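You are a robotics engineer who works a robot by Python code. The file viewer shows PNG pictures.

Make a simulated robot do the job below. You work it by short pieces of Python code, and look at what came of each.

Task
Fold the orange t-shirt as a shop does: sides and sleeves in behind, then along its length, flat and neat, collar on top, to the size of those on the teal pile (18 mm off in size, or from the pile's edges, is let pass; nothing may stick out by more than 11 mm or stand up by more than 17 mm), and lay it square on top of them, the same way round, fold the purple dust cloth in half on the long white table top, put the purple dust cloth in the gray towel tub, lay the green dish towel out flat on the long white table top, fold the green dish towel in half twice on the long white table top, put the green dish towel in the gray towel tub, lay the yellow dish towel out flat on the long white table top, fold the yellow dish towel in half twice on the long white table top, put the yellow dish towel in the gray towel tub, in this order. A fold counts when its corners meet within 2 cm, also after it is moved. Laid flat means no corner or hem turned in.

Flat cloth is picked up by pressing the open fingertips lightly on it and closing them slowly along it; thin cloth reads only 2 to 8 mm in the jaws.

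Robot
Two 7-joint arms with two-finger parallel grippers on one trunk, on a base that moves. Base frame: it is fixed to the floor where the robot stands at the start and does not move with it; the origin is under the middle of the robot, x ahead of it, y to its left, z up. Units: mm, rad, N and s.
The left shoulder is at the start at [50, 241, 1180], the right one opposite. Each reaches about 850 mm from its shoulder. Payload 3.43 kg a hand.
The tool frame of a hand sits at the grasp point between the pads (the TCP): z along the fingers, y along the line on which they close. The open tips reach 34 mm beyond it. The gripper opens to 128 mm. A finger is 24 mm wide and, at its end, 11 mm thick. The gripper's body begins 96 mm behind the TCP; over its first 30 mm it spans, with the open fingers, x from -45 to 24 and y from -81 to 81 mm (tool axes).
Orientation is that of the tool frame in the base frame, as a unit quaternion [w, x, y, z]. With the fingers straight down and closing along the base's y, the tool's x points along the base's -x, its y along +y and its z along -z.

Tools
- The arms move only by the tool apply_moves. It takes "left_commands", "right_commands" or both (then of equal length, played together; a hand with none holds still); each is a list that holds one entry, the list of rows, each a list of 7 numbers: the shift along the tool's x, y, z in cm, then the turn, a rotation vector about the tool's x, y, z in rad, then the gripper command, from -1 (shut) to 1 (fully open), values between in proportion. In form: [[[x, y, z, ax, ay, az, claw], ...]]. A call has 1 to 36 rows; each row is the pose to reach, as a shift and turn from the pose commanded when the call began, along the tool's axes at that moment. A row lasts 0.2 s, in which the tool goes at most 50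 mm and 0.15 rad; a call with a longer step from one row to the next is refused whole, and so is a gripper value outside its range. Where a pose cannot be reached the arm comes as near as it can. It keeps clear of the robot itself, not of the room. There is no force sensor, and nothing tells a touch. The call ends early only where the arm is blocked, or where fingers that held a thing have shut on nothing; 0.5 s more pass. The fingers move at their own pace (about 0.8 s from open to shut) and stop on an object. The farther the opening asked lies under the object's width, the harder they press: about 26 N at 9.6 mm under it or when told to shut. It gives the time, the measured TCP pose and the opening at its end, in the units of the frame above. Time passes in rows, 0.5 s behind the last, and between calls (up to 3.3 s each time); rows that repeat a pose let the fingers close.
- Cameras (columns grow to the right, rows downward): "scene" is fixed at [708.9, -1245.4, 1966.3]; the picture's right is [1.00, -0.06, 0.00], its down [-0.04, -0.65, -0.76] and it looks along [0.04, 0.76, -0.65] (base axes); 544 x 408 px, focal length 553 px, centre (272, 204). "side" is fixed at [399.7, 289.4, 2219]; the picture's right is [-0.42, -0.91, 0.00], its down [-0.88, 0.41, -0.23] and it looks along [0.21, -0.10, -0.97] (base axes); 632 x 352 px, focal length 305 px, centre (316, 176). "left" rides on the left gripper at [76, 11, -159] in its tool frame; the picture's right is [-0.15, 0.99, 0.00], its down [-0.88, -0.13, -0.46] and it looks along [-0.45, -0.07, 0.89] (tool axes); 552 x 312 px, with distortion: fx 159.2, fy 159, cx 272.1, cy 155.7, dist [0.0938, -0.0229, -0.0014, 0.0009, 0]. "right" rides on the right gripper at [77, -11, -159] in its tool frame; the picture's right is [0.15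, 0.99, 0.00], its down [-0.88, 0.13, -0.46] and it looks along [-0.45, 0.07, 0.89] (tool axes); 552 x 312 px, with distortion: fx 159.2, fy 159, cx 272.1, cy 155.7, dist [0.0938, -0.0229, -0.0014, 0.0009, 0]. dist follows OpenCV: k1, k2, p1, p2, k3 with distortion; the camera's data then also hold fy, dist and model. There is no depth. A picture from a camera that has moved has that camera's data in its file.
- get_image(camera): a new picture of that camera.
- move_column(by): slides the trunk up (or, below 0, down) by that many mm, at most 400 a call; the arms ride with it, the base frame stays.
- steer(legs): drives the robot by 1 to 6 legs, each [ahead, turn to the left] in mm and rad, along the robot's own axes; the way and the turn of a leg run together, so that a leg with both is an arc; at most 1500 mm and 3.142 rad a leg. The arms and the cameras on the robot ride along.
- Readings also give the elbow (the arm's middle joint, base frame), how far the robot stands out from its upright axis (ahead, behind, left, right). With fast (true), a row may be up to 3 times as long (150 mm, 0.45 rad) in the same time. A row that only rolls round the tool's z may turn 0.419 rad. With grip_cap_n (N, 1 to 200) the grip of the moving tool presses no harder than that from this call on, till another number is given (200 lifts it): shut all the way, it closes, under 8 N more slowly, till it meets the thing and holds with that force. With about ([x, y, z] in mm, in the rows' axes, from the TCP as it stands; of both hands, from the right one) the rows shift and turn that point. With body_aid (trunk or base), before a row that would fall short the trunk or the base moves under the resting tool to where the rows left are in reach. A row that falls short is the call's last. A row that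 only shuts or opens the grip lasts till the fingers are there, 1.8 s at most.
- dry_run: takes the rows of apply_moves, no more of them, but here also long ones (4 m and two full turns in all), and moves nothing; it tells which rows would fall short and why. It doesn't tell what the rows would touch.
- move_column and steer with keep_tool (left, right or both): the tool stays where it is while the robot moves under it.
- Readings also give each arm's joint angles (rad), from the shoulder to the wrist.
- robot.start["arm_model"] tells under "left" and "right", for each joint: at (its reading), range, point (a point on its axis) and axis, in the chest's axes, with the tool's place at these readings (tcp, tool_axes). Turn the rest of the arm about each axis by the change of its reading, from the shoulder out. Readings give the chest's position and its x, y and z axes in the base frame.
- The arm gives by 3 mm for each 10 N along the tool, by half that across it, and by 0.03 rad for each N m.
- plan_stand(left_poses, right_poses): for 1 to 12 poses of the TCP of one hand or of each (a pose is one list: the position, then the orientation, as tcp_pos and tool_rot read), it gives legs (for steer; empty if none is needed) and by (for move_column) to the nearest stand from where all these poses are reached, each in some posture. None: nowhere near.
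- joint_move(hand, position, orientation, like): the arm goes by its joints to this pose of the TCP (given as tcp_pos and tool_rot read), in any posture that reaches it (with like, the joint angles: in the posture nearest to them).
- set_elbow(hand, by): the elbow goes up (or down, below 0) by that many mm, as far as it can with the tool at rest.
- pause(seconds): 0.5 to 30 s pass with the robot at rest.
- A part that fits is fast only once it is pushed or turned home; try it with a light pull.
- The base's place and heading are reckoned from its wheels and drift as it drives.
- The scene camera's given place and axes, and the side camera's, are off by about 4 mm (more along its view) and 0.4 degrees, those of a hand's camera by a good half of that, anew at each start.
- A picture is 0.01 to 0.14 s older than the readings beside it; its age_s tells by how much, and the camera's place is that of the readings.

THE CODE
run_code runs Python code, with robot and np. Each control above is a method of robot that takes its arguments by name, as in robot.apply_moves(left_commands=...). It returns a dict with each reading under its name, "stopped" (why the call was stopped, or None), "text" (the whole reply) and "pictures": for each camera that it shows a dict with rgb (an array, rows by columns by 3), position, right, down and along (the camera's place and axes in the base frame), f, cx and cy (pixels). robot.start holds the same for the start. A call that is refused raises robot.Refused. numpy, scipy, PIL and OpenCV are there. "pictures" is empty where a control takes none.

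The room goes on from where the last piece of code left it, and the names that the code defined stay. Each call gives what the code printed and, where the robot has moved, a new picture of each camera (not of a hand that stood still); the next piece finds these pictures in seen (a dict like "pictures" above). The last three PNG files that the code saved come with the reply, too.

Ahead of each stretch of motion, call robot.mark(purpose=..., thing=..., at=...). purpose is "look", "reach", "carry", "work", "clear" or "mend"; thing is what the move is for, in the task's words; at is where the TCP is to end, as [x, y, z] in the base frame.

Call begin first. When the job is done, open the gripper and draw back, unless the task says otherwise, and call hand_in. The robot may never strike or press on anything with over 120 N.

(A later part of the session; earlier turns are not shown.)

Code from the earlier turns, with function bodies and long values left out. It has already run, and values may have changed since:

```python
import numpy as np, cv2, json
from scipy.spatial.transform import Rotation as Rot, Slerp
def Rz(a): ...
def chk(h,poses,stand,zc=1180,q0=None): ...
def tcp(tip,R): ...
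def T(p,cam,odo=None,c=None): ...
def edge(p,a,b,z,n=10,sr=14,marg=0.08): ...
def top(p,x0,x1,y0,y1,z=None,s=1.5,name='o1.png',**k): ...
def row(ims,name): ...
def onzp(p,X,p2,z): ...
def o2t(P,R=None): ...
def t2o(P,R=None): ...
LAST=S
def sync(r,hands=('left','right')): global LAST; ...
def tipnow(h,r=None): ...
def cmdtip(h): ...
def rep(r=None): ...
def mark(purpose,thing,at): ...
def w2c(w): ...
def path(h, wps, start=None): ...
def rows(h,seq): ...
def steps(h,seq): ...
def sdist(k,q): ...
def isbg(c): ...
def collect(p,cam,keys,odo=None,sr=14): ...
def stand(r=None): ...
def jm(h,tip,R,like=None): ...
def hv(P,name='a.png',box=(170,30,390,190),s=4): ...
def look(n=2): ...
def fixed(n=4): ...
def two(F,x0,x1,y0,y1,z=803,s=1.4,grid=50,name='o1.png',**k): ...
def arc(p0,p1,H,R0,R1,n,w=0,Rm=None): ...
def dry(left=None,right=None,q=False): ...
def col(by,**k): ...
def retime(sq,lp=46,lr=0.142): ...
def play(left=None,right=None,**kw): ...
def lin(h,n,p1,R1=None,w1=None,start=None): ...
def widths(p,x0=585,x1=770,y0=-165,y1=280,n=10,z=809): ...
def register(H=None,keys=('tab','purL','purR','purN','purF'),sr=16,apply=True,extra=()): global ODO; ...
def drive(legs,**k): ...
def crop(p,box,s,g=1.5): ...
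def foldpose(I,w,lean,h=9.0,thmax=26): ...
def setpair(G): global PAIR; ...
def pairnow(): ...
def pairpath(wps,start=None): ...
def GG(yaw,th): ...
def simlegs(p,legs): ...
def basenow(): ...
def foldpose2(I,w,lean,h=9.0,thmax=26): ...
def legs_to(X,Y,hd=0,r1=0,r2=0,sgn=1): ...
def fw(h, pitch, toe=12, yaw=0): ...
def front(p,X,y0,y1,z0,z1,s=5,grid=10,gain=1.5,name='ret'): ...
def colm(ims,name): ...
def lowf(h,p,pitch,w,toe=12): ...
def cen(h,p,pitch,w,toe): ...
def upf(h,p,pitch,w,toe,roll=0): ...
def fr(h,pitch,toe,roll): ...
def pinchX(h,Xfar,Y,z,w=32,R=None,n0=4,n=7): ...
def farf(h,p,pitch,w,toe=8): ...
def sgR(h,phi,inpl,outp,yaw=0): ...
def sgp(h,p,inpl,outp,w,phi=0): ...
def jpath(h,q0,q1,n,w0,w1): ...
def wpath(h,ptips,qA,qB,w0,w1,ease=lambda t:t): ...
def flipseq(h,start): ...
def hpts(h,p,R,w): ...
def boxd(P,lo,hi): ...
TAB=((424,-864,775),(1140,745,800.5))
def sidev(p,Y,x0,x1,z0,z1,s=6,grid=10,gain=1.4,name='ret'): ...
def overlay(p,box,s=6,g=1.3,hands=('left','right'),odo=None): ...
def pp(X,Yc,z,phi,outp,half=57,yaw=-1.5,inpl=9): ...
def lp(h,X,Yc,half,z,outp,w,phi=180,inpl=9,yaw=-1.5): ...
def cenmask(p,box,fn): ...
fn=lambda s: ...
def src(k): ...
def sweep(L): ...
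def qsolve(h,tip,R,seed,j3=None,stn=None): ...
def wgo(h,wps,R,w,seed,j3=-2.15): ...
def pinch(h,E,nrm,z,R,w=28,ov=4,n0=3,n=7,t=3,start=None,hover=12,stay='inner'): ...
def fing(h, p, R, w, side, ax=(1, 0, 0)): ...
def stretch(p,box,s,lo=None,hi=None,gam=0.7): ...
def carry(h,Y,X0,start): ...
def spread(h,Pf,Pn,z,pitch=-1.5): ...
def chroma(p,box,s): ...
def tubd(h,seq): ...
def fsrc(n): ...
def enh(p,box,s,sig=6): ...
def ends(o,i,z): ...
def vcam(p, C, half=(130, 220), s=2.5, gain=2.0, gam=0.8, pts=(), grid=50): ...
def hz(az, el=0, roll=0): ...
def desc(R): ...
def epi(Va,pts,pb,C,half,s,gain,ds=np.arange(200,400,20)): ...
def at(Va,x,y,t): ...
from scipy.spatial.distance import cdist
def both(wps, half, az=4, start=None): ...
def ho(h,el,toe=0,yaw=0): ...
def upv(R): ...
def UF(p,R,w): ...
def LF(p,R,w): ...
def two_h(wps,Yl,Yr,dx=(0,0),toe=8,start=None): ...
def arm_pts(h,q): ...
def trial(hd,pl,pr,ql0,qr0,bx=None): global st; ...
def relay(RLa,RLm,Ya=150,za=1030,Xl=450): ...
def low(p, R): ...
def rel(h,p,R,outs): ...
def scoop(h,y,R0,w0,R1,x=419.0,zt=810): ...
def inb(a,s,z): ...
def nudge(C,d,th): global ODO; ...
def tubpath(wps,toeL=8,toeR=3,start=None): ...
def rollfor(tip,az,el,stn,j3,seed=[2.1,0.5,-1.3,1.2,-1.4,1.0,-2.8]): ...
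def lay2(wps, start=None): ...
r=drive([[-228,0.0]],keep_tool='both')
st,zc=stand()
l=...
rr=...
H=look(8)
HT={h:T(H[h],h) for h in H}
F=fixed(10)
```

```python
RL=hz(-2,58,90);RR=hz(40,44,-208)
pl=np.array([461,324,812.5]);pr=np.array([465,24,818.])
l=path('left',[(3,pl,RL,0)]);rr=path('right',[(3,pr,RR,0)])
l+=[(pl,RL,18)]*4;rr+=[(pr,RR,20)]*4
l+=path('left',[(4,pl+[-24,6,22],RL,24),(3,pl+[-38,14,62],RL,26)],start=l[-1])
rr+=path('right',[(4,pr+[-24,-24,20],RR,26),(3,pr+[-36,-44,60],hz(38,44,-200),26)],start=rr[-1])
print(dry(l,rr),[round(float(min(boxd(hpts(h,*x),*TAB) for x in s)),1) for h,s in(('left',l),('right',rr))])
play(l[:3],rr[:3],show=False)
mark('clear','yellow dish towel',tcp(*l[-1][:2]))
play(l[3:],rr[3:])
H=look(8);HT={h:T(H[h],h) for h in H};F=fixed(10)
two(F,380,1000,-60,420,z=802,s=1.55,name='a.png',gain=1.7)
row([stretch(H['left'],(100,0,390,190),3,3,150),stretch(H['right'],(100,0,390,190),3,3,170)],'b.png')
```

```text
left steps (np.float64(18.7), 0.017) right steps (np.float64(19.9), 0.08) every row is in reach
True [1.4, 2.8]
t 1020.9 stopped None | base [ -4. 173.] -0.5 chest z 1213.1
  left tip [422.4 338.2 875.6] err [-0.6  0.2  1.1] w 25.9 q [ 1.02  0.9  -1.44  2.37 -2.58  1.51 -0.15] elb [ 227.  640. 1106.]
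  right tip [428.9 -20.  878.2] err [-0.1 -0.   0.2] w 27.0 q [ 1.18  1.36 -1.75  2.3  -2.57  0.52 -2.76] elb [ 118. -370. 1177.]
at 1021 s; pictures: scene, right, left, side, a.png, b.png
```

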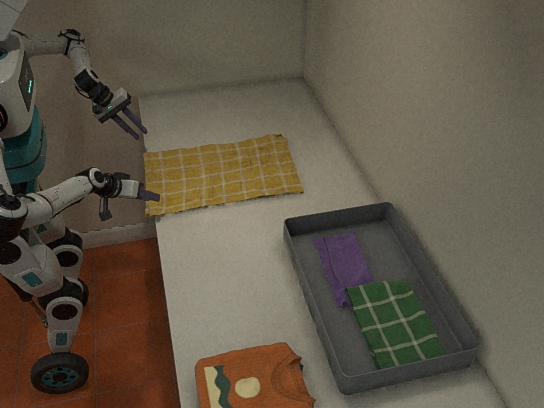

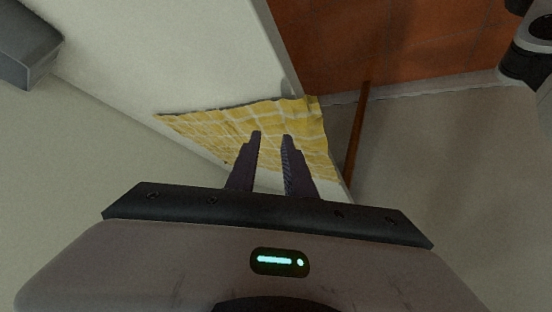

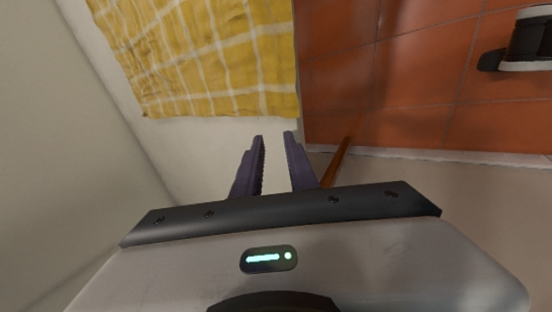

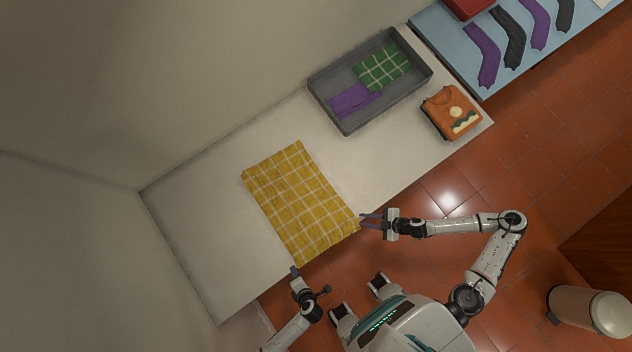

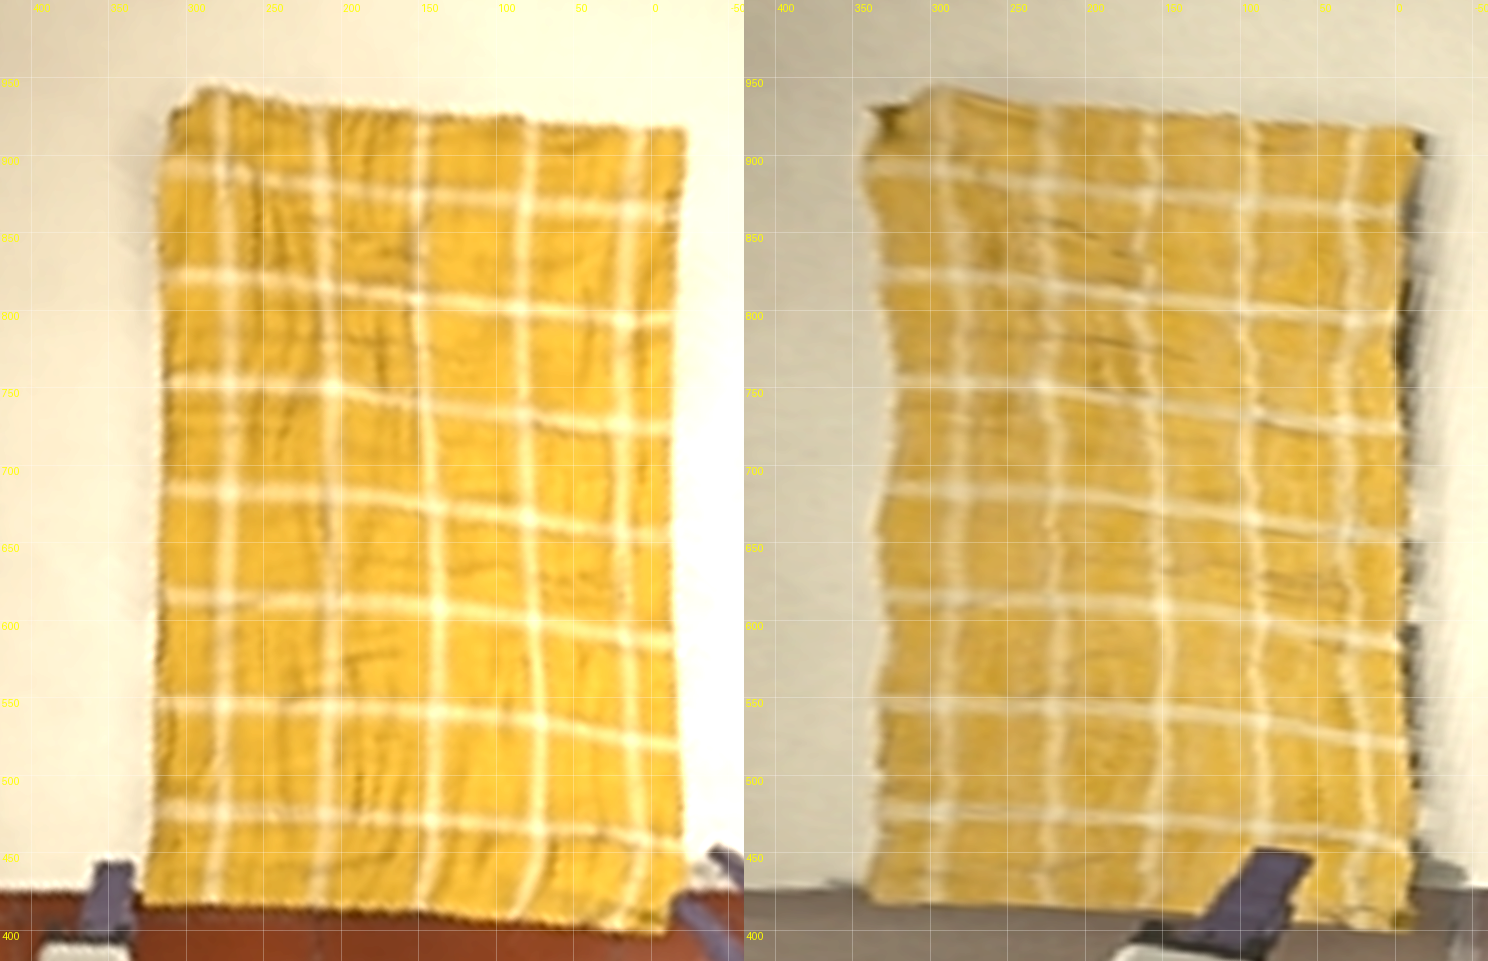

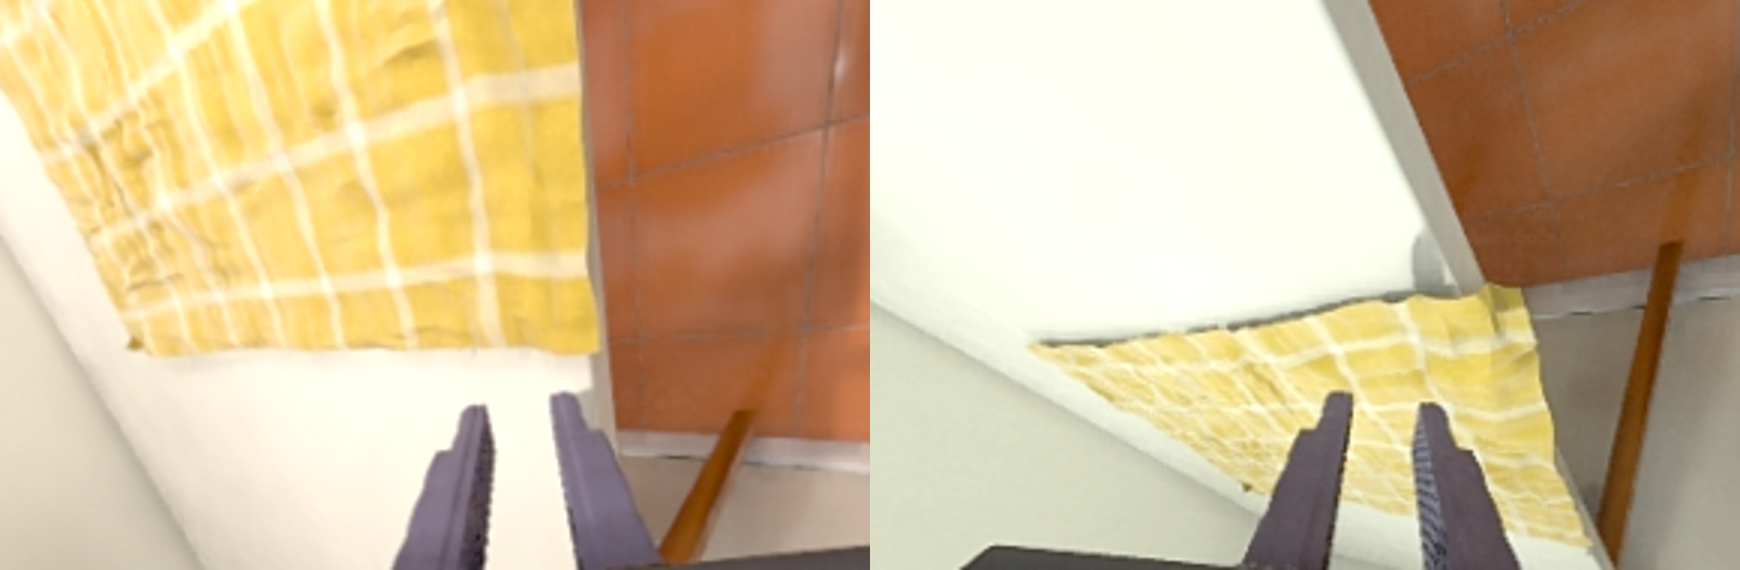

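```python
print(fsrc('ho'));print(fsrc('UF'));print(fsrc('LF'));print(fsrc('low'));print(fsrc('upv'))
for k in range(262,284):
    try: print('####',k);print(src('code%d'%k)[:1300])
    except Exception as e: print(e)
```

```text
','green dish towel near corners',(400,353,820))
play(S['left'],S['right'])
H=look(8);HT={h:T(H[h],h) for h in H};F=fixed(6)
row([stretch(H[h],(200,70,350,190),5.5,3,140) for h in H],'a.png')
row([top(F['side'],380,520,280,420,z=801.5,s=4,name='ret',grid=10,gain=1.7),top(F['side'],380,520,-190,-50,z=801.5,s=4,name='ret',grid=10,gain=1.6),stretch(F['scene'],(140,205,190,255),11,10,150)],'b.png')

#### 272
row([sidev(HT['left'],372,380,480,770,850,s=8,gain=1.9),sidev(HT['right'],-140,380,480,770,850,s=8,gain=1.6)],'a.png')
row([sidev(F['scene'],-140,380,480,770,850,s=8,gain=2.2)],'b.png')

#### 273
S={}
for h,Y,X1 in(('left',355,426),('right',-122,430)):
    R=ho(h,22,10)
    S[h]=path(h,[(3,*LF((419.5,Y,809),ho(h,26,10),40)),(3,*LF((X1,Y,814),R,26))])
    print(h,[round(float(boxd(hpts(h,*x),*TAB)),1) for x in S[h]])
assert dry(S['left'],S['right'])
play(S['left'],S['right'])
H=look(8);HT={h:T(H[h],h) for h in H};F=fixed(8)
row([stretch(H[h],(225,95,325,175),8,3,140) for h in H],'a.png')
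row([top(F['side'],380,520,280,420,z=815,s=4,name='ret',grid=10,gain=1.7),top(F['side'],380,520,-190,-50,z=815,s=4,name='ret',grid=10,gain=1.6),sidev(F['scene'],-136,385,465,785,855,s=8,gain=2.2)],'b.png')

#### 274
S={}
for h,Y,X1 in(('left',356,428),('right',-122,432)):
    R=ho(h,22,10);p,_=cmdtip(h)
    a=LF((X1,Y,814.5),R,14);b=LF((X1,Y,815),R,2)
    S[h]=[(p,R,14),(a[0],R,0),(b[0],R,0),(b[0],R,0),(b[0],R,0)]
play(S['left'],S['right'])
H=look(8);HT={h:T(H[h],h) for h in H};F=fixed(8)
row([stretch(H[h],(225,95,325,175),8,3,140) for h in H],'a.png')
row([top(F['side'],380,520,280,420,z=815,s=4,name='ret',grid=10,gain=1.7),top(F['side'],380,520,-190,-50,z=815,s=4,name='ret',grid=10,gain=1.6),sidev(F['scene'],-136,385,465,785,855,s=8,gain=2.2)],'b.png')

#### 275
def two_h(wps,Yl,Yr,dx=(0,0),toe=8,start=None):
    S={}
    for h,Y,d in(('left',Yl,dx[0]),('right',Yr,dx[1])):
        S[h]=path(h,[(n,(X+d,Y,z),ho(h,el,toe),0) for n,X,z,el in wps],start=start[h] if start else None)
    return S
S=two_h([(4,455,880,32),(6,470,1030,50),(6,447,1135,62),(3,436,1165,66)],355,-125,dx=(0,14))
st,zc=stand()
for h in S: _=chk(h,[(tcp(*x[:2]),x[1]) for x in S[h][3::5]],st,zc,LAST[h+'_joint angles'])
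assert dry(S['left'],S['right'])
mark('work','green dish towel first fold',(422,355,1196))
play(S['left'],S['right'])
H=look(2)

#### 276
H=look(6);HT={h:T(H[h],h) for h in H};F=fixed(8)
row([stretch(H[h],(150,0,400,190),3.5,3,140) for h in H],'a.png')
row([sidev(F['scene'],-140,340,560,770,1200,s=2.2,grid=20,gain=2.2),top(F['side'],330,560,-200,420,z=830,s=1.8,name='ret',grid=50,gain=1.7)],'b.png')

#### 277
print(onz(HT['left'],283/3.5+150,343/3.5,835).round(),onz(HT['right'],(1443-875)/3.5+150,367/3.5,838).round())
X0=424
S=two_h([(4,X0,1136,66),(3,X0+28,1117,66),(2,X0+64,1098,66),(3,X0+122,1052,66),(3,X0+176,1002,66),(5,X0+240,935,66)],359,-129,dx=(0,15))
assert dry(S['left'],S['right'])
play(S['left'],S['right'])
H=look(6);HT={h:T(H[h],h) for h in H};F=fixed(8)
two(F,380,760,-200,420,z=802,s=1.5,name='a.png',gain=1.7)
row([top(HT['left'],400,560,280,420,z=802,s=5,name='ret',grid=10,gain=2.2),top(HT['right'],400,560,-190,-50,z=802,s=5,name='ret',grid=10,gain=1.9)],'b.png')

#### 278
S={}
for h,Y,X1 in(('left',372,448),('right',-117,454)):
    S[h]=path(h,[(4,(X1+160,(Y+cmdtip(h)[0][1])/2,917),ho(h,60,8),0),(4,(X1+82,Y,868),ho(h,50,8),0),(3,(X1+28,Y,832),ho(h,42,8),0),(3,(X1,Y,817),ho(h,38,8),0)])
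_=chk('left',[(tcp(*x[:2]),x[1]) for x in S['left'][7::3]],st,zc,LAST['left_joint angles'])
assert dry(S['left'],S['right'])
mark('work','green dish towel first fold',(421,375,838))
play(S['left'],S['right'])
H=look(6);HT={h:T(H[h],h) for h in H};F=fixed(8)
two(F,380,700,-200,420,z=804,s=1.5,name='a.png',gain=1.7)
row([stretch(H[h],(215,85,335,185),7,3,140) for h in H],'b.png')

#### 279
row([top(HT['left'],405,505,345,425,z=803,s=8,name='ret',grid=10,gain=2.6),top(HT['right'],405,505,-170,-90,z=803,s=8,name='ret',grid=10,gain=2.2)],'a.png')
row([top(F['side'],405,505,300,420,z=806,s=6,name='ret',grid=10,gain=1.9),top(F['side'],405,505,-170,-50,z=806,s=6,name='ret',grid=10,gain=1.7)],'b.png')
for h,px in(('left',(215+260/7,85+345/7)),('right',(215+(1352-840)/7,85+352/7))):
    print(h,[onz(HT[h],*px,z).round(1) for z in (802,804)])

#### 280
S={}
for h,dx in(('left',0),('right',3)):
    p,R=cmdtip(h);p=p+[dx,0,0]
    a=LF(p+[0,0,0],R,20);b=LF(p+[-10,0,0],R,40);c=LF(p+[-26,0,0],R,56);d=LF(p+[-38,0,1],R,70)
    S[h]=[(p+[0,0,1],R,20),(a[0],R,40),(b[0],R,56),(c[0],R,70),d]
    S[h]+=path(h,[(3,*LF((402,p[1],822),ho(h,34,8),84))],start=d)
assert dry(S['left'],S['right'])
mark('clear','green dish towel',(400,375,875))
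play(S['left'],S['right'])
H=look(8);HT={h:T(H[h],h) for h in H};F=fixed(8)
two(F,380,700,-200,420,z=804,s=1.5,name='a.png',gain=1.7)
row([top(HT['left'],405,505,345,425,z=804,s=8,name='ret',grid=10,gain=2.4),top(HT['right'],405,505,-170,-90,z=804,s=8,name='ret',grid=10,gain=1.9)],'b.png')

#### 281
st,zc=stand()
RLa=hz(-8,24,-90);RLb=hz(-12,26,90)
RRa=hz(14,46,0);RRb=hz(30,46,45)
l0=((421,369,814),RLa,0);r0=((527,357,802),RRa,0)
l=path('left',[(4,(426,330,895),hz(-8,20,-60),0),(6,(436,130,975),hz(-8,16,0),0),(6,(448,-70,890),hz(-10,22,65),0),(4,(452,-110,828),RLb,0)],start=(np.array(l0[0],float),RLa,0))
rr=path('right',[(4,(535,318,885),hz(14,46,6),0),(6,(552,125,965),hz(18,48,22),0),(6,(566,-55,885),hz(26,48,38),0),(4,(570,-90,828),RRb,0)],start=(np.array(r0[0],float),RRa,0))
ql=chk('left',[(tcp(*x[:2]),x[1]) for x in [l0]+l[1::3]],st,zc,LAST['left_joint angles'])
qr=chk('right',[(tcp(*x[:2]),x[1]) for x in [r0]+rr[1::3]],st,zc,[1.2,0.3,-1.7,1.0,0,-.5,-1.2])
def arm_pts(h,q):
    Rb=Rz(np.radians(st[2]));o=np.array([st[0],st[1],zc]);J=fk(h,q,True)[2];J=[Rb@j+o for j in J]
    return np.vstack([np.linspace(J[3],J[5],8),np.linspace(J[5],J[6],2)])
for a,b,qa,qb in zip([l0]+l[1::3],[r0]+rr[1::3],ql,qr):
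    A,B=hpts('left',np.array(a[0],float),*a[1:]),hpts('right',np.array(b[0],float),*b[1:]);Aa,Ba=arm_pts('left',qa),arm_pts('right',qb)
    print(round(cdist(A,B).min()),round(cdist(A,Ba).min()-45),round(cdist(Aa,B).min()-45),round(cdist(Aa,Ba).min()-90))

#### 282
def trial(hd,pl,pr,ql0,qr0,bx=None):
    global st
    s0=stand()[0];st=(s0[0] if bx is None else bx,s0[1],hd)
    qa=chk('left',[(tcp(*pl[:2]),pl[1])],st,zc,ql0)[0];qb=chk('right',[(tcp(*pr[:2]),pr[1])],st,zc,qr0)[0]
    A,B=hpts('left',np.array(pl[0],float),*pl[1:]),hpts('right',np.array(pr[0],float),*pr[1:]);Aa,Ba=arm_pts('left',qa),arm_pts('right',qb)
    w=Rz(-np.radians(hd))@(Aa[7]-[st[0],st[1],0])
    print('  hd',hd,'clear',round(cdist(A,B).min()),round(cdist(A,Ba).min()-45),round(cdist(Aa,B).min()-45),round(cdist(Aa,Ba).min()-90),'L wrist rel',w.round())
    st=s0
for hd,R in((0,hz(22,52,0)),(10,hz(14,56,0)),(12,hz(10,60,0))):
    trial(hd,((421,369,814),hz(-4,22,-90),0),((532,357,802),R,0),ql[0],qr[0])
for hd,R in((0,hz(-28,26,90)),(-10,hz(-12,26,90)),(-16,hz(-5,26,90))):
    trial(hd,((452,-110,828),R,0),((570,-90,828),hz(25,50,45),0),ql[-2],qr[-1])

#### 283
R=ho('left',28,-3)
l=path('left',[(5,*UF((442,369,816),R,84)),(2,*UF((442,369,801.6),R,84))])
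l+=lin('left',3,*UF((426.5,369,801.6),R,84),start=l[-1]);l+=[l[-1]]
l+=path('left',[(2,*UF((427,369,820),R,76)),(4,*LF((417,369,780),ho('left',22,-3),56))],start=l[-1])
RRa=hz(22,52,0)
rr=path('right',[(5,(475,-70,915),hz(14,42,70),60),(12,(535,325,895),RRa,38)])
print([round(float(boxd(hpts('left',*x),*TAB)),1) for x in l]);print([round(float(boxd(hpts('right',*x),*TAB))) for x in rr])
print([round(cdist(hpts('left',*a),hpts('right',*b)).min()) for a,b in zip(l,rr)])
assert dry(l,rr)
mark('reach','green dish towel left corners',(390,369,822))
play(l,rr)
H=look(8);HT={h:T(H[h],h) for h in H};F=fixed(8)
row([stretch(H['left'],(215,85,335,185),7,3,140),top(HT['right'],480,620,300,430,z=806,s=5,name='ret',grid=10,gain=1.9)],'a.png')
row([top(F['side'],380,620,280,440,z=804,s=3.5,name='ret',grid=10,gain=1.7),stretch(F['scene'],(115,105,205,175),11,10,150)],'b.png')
at 1021 s; pictures: none, as the robot has not moved
```

```python
print(fsrc('ho'));print(fsrc('UF'));print(fsrc('LF'));print(fsrc('low'));print(fsrc('upv'));print(fsrc('sidev'))
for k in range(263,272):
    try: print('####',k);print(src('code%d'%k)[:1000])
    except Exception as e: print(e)
```

```text
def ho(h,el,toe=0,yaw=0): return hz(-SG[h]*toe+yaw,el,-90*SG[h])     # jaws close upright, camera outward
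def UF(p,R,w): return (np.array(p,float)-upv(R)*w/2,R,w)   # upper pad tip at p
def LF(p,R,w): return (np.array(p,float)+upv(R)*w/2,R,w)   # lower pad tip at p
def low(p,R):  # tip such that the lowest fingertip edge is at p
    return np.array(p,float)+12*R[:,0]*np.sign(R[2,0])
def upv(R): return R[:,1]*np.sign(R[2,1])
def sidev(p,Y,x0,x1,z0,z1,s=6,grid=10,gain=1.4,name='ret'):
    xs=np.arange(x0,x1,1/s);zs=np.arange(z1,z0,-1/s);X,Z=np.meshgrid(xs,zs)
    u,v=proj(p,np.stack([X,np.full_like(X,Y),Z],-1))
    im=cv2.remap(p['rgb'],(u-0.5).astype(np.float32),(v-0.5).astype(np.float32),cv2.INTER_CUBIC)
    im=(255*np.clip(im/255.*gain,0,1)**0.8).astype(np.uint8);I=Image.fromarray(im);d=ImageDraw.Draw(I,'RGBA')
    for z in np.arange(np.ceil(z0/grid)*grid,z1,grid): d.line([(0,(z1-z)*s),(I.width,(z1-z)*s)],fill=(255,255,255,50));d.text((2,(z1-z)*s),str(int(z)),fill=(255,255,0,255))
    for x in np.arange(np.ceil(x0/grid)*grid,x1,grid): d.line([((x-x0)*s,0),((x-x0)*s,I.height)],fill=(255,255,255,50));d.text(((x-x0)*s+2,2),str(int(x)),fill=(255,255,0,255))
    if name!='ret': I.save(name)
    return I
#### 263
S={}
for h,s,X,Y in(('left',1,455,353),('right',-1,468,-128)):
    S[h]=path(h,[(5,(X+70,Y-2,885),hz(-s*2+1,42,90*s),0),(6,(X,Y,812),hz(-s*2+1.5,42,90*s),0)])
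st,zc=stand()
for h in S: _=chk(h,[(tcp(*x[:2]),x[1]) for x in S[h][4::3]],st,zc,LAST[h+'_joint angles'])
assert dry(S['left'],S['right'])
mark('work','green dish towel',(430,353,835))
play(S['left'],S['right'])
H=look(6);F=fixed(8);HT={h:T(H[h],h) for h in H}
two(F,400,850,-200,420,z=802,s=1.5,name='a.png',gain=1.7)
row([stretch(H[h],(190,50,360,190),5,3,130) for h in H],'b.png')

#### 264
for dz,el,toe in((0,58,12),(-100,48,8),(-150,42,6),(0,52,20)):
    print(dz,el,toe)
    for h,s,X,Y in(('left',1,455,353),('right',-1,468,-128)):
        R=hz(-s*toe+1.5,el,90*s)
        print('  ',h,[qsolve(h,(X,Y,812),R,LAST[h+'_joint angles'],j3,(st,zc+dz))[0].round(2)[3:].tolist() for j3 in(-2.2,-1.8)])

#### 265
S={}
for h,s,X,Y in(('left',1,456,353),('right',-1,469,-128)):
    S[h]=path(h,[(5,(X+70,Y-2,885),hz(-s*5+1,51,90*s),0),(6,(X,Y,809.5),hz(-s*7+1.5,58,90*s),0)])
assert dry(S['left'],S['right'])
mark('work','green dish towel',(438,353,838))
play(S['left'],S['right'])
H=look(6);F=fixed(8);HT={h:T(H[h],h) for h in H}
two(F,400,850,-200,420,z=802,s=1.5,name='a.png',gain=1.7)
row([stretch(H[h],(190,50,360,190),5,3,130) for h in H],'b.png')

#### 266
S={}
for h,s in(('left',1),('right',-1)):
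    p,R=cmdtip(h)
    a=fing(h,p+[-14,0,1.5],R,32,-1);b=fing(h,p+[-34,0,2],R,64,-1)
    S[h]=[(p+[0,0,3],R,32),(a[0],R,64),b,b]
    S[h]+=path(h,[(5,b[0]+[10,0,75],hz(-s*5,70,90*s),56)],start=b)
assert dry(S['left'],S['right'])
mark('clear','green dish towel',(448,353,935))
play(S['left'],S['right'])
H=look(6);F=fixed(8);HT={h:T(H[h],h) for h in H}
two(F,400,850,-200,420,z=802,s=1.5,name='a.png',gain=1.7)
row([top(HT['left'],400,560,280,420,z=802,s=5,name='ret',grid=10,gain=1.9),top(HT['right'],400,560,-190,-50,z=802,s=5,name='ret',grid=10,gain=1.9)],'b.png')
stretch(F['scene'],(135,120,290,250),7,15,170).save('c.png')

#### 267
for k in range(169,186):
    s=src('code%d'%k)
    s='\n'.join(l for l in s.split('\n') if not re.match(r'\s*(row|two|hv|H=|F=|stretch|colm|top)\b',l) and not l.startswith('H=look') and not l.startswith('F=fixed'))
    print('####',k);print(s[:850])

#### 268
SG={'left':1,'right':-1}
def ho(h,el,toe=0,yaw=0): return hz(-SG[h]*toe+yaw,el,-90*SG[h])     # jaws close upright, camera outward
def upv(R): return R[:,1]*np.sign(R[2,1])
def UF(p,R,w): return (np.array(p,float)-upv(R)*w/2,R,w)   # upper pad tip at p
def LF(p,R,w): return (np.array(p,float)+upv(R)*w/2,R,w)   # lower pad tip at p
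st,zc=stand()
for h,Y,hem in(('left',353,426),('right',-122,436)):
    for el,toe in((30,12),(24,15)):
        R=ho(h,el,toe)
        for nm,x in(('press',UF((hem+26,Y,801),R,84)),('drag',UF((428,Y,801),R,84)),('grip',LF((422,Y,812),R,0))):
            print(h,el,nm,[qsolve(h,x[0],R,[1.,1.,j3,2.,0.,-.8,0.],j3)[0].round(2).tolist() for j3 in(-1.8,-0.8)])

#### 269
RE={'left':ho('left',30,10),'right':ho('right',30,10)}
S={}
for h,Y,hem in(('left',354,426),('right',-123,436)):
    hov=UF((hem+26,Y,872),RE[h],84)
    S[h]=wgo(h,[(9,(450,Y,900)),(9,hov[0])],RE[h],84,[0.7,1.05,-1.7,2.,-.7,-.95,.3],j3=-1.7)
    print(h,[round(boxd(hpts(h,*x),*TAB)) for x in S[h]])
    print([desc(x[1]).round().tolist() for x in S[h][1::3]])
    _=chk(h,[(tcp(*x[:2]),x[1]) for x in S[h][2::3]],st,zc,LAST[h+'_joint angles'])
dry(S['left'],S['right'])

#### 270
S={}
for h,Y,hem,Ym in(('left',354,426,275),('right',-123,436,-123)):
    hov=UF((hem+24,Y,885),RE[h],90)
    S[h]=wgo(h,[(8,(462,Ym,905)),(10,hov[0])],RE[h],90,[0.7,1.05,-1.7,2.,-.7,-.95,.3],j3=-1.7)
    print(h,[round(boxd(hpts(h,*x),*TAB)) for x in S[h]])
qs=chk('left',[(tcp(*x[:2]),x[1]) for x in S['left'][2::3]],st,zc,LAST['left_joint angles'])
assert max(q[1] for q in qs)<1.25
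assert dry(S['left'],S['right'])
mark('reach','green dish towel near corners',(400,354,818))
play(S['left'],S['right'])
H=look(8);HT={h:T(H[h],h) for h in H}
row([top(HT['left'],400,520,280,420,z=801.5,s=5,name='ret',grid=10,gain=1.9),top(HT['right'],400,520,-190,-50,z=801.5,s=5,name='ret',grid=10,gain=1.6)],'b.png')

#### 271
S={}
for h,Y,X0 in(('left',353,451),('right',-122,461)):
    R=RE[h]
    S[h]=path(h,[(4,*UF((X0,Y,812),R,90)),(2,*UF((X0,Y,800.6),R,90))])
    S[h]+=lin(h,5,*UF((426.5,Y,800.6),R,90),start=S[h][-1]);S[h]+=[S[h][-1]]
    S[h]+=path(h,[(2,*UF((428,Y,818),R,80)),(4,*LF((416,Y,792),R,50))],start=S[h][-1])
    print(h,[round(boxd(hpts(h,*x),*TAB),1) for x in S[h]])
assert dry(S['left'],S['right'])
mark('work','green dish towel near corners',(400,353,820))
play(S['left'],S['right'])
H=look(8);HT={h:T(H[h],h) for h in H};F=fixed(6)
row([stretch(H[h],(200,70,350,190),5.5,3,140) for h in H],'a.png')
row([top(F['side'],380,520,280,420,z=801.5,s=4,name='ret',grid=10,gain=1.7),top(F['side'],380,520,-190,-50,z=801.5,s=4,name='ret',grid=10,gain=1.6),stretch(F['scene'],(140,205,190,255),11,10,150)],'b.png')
at 1021 s; pictures: none, as the robot has not moved
```

```python
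st,zc=stand()
RLp=hz(6,36,0);RRp=hz(2,36,0)
DX=206
l=wgo('left',[(10,(560,300,890)),(12,(885-DX,283,850))],RLp,0,[0.9,0.4,-1.5,1.0,-2.5,0.5,-1.6],j3=-1.5)
rr=wgo('right',[(10,(560,0,900)),(12,(880-DX,8,850))],RRp,0,[0.9,0.4,-1.6,1.0,-2.3,0.5,1.0],j3=-1.6)
for h,s in(('left',l),('right',rr)):
    print(h,[round(float(boxd(hpts(h,*x),*TAB))) for x in s],[desc(x[1]).round().tolist() for x in s[1::4]])
    qs=chk(h,[(tcp(*x[:2]),x[1]) for x in s[3::6]],st,zc,LAST[h+'_joint angles'])
    R_=s[-1][1];_=chk(h,[(tcp(p,R_),R_) for p in ([(955,320,808)] if h=='left' else [(930,8,808)])],(st[0]+DX,st[1],st[2]),zc,qs[-1])
print(dry(l[:12],rr[:12]),np.degrees(Rot.from_matrix(cmdtip('right')[1].T@rr[-1][1]).magnitude()))
```

```text
left target q [ 1.07  0.39 -1.5   1.43 -2.98  1.15  1.49] 0.0
right target q [ 1.13  0.59 -1.6   1.54 -2.92  0.92  1.44] 0.0
left [64, 63, 63, 65, 67, 69, 71, 72, 74, 74, 74, 72, 69, 66, 62, 57, 53, 49, 45, 42, 40, 40] [[-3.0, 57.0, 84.0], [-3.0, 51.0, 66.0], [-2.0, 45.0, 46.0], [1.0, 41.0, 27.0], [5.0, 38.0, 11.0], [6.0, 36.0, 0.0]]
left [440. 328. 907.] err 0.0 0.0 q [ 0.99  0.85 -1.4   2.29 -2.64  1.47  0.05] elb [ 235.  629. 1096.]
left [536. 301. 914.] err 0.1 0.0 q [ 0.95  0.66 -1.31  2.   -2.8   1.39  0.47] elb [ 260.  585. 1069.]
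left [611. 287. 892.] err 0.1 0.0 q [ 1.19  0.52 -1.62  1.67 -2.84  1.2   1.21] elb [ 307.  545. 1108.]
left [652. 280. 870.] err 0.1 0.0 q [ 1.29  0.37 -1.84  1.43 -2.84  1.09  1.73] elb [ 331.  503. 1127.]
left [928. 317. 828.] err 0.1 0.0 q [ 1.26  0.26 -1.92  0.99 -2.77  0.76  1.69] elb [ 541.  470. 1115.]
right [67, 69, 73, 75, 76, 77, 79, 80, 82, 83, 83, 82, 78, 72, 66, 60, 54, 49, 45, 42, 40, 40] [[37.0, 44.0, 171.0], [31.0, 41.0, -158.0], [24.0, 39.0, -116.0], [16.0, 37.0, -70.0], [7.0, 37.0, -28.0], [2.0, 36.0, -0.0]]
right [444. -28. 909.] err 0.0 0.0 q [ 1.1   1.27 -1.62  2.24 -2.59  0.59 -2.24] elb [ 139. -362. 1162.]
right [536. -11. 921.] err 0.0 0.0 q [ 0.89  1.   -1.26  2.03 -2.65  0.78 -1.15] elb [ 187. -323. 1104.]
right [607.   0. 895.] err 0.1 0.0 q [ 0.75  0.7  -1.05  1.76 -2.84  0.93  0.06] elb [ 218. -258. 1037.]
right [647.   7. 870.] err 1.2 0.01 q [ 1.56  0.46 -2.24  1.54 -2.84  0.81  1.96] elb [ 326. -196. 1196.]
right [903.   7. 828.] err 0.1 0.0 q [ 1.43  0.32 -2.24  1.18 -2.84  0.62  1.94] elb [ 542. -157. 1159.]
left steps (np.float64(18.4), 0.097) right steps (np.float64(17.3), 0.226) every row is in reach
True 137.75519537101943
at 1021 s; pictures: scene, side
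```

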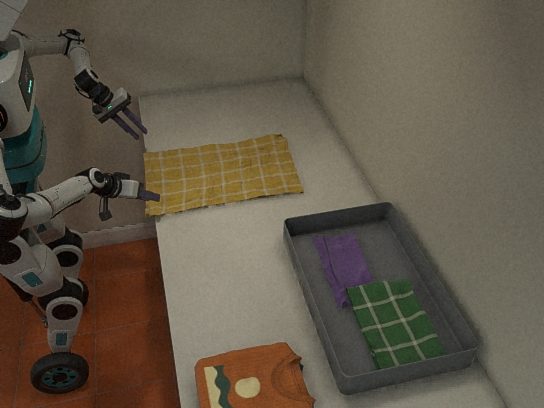

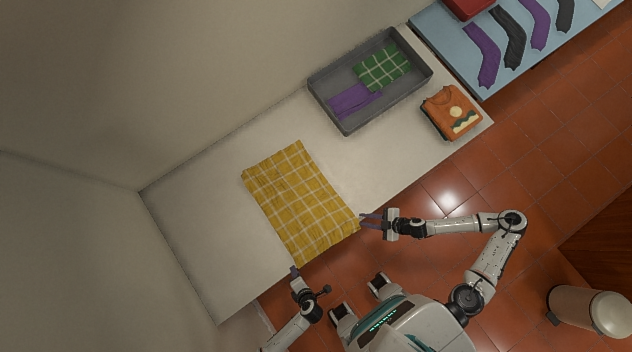

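```python
l=wgo('left',[(10,(545,300,895)),(12,(885-DX,283,850))],RLp,0,[1.07,.39,-1.5,1.43,0.16,-1.15,-1.65],j3=-1.5)
rr=wgo('right',[(10,(545,0,900)),(12,(880-DX,8,850))],RRp,0,[1.13,.59,-1.6,1.54,0.22,-.92,-1.7],j3=-1.6)
for h,s in(('left',l),('right',rr)):
    print(h,[round(float(boxd(hpts(h,*x),*TAB))) for x in s],[desc(x[1]).round().tolist() for x in s[1::3]])
    qs=chk(h,[(tcp(*x[:2]),x[1]) for x in s[1::2]],st,zc,LAST[h+'_joint angles'])
print(min(round(cdist(hpts('left',*a),hpts('right',*b_)).min()) for a,b_ in zip(l,rr)))
print(dry(l[:12],rr[:12]))
```

```text
left target q [ 1.07  0.39 -1.5   1.43  0.16 -1.14 -1.65] 0.0
right target q [ 1.13  0.59 -1.6   1.54  0.22 -0.92 -1.7 ] 0.0
left [65, 65, 67, 69, 72, 75, 77, 79, 81, 82, 81, 79, 76, 70, 64, 59, 53, 49, 45, 42, 40, 40] [[-12.0, 61.0, 82.0], [-39.0, 60.0, 52.0], [-57.0, 46.0, 23.0], [-52.0, 27.0, 7.0], [-36.0, 18.0, -5.0], [-18.0, 21.0, -10.0], [-3.0, 30.0, -5.0]]
left [416. 338. 906.] err 0.0 0.0 q [ 1.05  0.95 -1.4   2.32 -2.43  1.37 -0.25] elb [ 220.  651. 1118.]
left [441. 334. 912.] err 0.0 0.0 q [ 1.07  0.99 -1.34  2.2  -2.22  1.19 -0.39] elb [ 213.  659. 1127.]
left [473. 330. 916.] err 0.0 0.0 q [ 1.05  1.02 -1.28  2.04 -1.98  0.97 -0.53] elb [ 206.  665. 1129.]
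left [504. 327. 917.] err 0.0 0.0 q [ 0.96  1.04 -1.23  1.88 -1.72  0.72 -0.67] elb [ 195.  668. 1120.]
left [529. 324. 913.] err 0.0 0.0 q [ 0.82  1.03 -1.17  1.79 -1.5   0.45 -0.77] elb [ 182.  667. 1100.]
left [550. 319. 905.] err 0.0 0.0 q [ 0.71  0.99 -1.17  1.75 -1.53  0.16 -0.61] elb [ 176.  660. 1078.]
left [574. 311. 894.] err 0.0 0.0 q [ 0.29  0.68 -0.62  1.73 -2.3   0.31 -0.05] elb [134. 597. 979.]
left [600. 301. 883.] err 0.0 0.0 q [ 0.17  0.3  -0.34  1.7  -2.72  0.52  0.08] elb [116. 496. 922.]
left [624. 293. 875.] err 26.5 0.17 q [ 0.17 -0.25  0.04  1.65 -2.84  0.71 -0.26] elb [118. 334. 921.]
left [643. 285. 871.] err 18.0 0.1 q [ 1.59  0.3  -2.37  1.54 -2.84  0.93  2.3 ] elb [ 348.  486. 1204.]
left [652. 280. 870.] err 0.0 0.0 q [ 1.6   0.2  -2.34  1.43 -2.63  0.95  2.11] elb [ 354.  457. 1209.]
right [67, 70, 72, 72, 73, 74, 75, 77, 76, 70, 61, 50, 42, 40, 41, 45, 51, 49, 45, 42, 40, 40] [[42.0, 43.0, 175.0], [47.0, 37.0, -156.0], [46.0, 28.0, -121.0], [39.0, 19.0, -84.0], [28.0, 18.0, -50.0], [16.0, 23.0, -24.0], [6.0, 31.0, -7.0]]
right [419. -35. 903.] err 0.0 0.0 q [ 1.2   1.35 -1.75  2.25 -2.41  0.43 -2.69] elb [ 119. -370. 1178.]
right [441. -33. 907.] err 0.0 0.0 q [ 1.21  1.32 -1.75  2.15 -2.2   0.32 -2.61] elb [ 128. -367. 1176.]
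right [469. -29. 911.] err 0.0 0.0 q [ 1.21  1.27 -1.75  2.03 -1.95  0.18 -2.5 ] elb [ 141. -362. 1171.]
right [498. -25. 913.] err 0.1 0.0 q [ 1.18  1.22 -1.75  1.93 -1.7   0.03 -2.34] elb [ 155. -356. 1161.]
right [522. -21. 912.] err 0.1 0.0 q [ 1.11  1.15 -1.73  1.87 -1.36 -0.13 -2.25] elb [ 167. -347. 1146.]
right [544. -17. 907.] err 0.0 0.0 q [ 1.07  1.08 -1.73  1.84 -1.04 -0.3  -2.12] elb [ 182. -336. 1131.]
right [570. -11. 897.] err 0.0 0.0 q [ 1.04  0.98 -1.71  1.8  -0.73 -0.46 -2.  ] elb [ 203. -318. 1115.]
right [596.  -5. 887.] err 0.0 0.0 q [ 1.05  0.87 -1.68  1.75 -0.43 -0.6  -1.9 ] elb [ 226. -296. 1103.]
right [621.   0. 878.] err 0.0 0.0 q [ 1.06  0.75 -1.65  1.67 -0.16 -0.73 -1.82] elb [ 250. -270. 1096.]
right [639.   4. 871.] err 0.0 0.0 q [ 1.09  0.66 -1.6   1.59  0.06 -0.83 -1.77] elb [ 269. -246. 1092.]
right [647.   7. 870.] err 0.0 0.0 q [ 1.1   0.59 -1.56  1.54  0.21 -0.92 -1.73] elb [ 281. -229. 1092.]
104
left steps (np.float64(16.7), 0.159) right steps (np.float64(14.9), 0.24) every row is in reach
True
at 1021 s; pictures: scene, side
```

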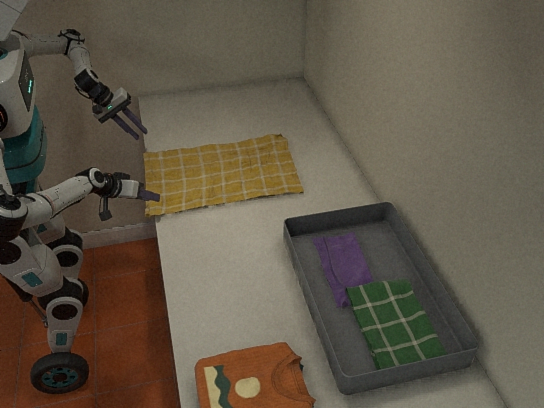

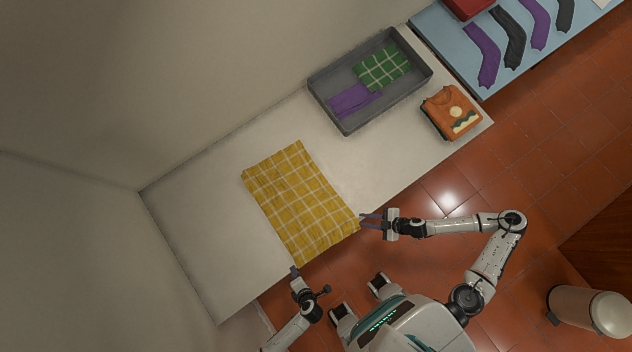

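```python
RLp=hz(-8,42,0)
l=path('left',[(10,(545,310,890),hz(-8,50,48),0),(12,(885-DX,290,850),RLp,0)])
qs=chk('left',[(tcp(*x[:2]),x[1]) for x in l[3::6]],st,zc,LAST['left_joint angles'])
_=chk('left',[(tcp((955,320,808),RLp),RLp)],(st[0]+DX,st[1],st[2]),zc,qs[-1])
print(min(round(cdist(hpts('left',*a),hpts('right',*b_)).min()) for a,b_ in zip(l,rr)))
print(dry(l,rr))
```

```text
left [436. 332. 908.] err 0.0 0.0 q [ 1.01  0.87 -1.39  2.29 -2.58  1.46 -0.04] elb [ 233.  634. 1102.]
left [523. 313. 916.] err 0.0 0.0 q [ 0.97  0.75 -1.27  2.03 -2.63  1.32  0.29] elb [ 249.  608. 1083.]
left [606. 301. 894.] err 0.0 0.0 q [ 0.9   0.6  -1.16  1.71 -2.73  1.12  0.65] elb [ 262.  568. 1053.]
left [654. 294. 873.] err 0.1 0.0 q [ 0.88  0.47 -1.12  1.47 -2.81  0.99  0.91] elb [ 272.  534. 1038.]
left [930. 324. 831.] err 0.0 0.0 q [ 0.97  0.35 -1.18  1.   -2.67  0.69  0.75] elb [ 503.  498. 1051.]
136
left steps (np.float64(16.2), 0.094) right steps (np.float64(14.9), 0.24) right hand would fall short: row 17, 18, 19, 20, 21, 22 (row 17: joint 3, 5, 7 at its end (1 is at the shoulder); short by 4.0 mm and 1.693 rad; another posture of the arm reaches the last pose; with body_aid the robot looks for a place from which the rows are in reach)
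False
at 1021 s; pictures: scene, side
```

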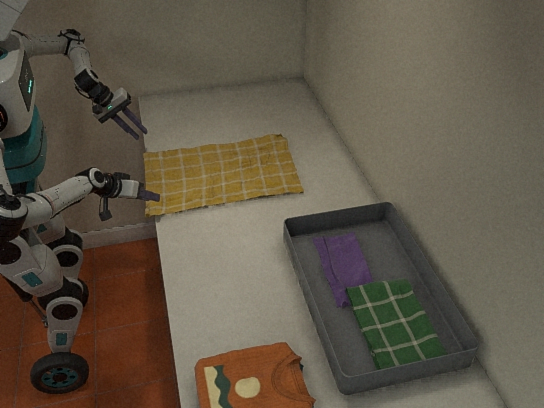

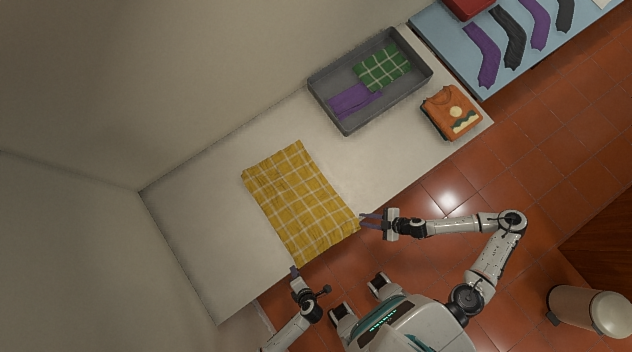

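```python
mark('mend','yellow dish towel far corners',tcp((885,290,850),RLp))
play(l[:11],rr[:11],show=False)
assert dry(l[11:],rr[11:],q=True)
play(l[11:],rr[11:],show=False)
r=drive([[DX,0.008]])
H=look(8);HT={h:T(H[h],h) for h in H};F=fixed(8)
row([top(HT['left'],860,1000,250,390,z=802,s=6,name='ret',grid=10,gain=2.0),top(HT['right'],840,980,-70,70,z=802,s=6,name='ret',grid=10,gain=1.8)],'a.png')
stretch(H['left'],(200,70,330,170),9,5,150).save('b.png')
```

```text
t 1029.8 stopped None | base [199. 170.] 0.1 chest z 1212.7
  left tip [883.7 295.4 850. ] err [0. 0. 0.] w 0.0 q [ 0.82  0.44 -1.02  1.47 -2.84  1.01  0.83] elb [ 466.  528. 1023.]
  right tip [881.6  13.8 850.1] err [0. 0. 0.] w 0.0 q [ 1.13  0.59 -1.6   1.54  0.22 -0.92 -1.7 ] elb [ 495. -227. 1098.]
at 1030 s; pictures: scene, right, left, side, a.png, b.png
```

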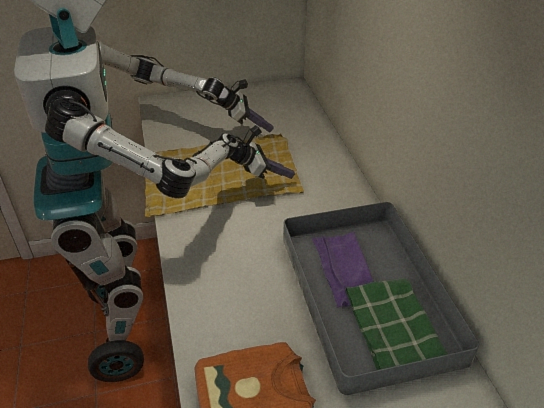

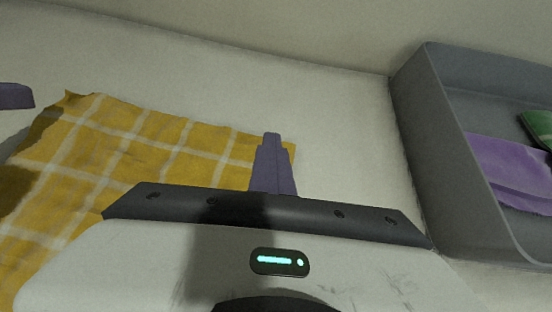

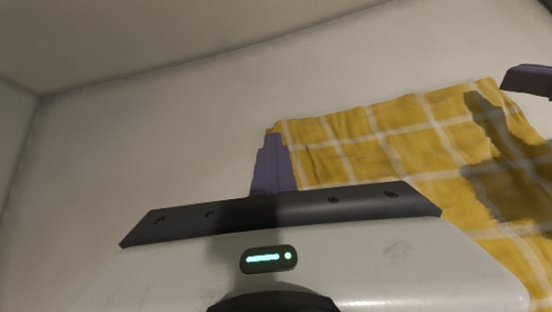

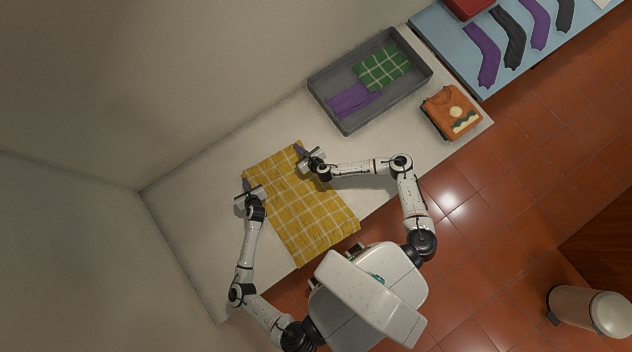

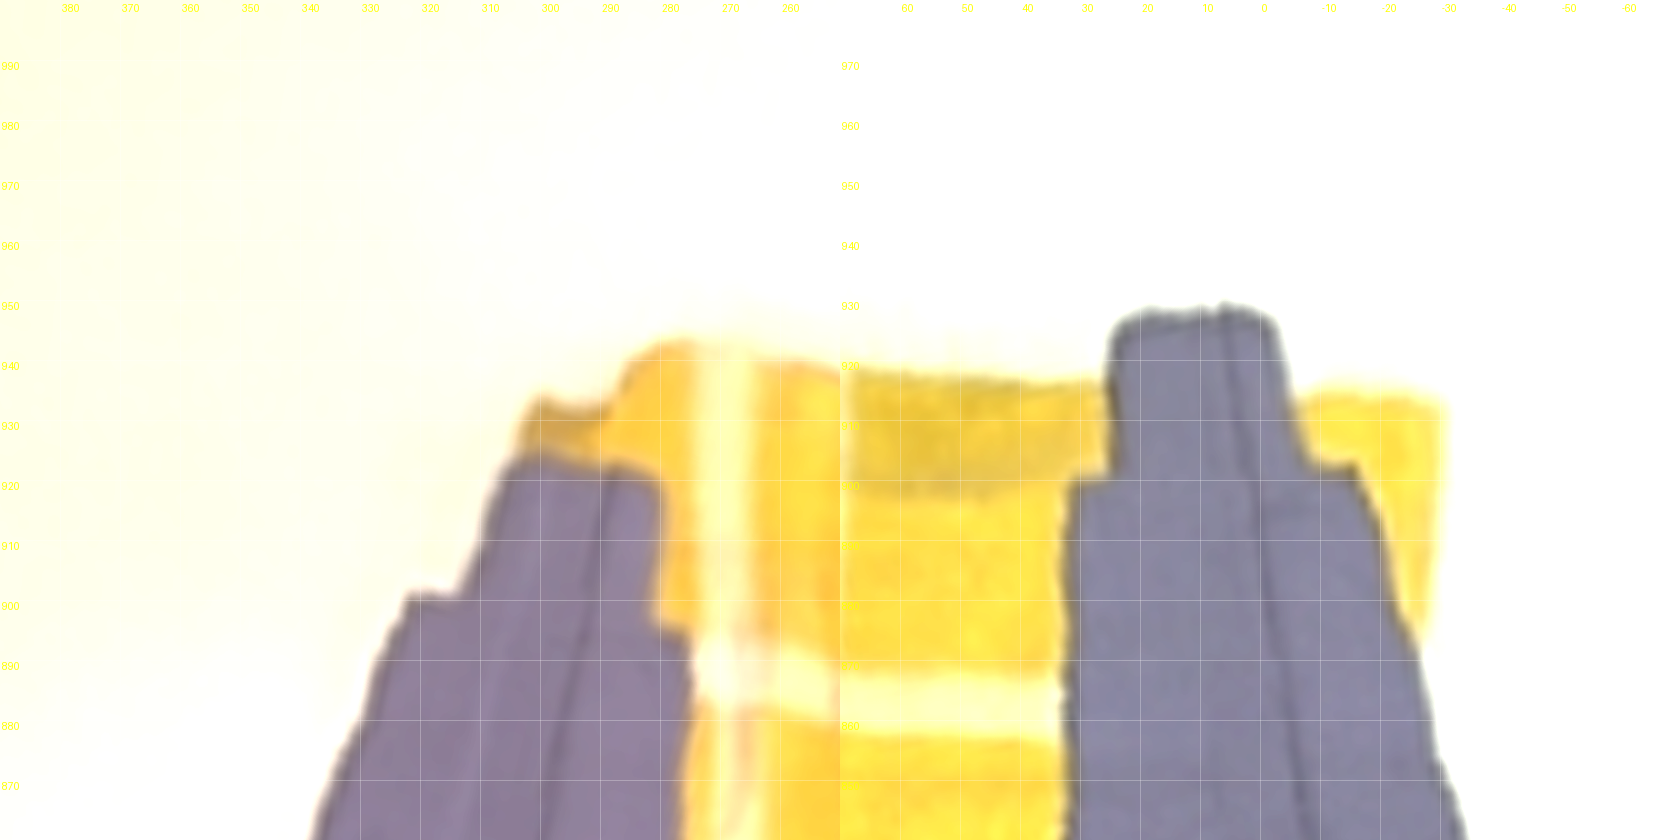

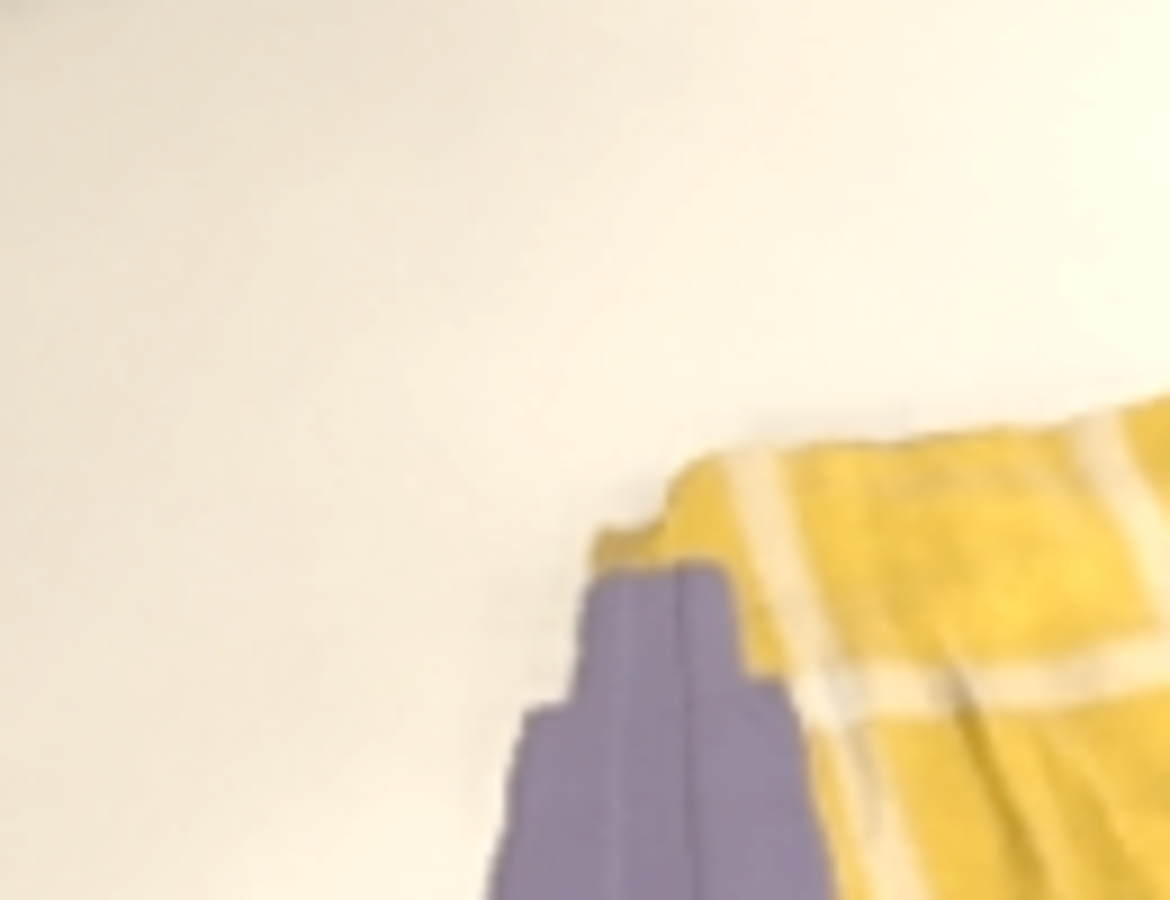

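```python
H=look(16);HT={h:T(H[h],h) for h in H}
C=(925,295,806);V={};ims=[]
for k,p,g in [('left',HT['left'],1.6),('right',HT['right'],1.7),('scene',F['scene'],1.9)]:
    I,px=vcam(p,C,half=(50,45),s=6,gain=g);V[k]=px;ims.append(I)
row(ims,'a.png')
```

```text
at 1030 s; pictures: a.png
```

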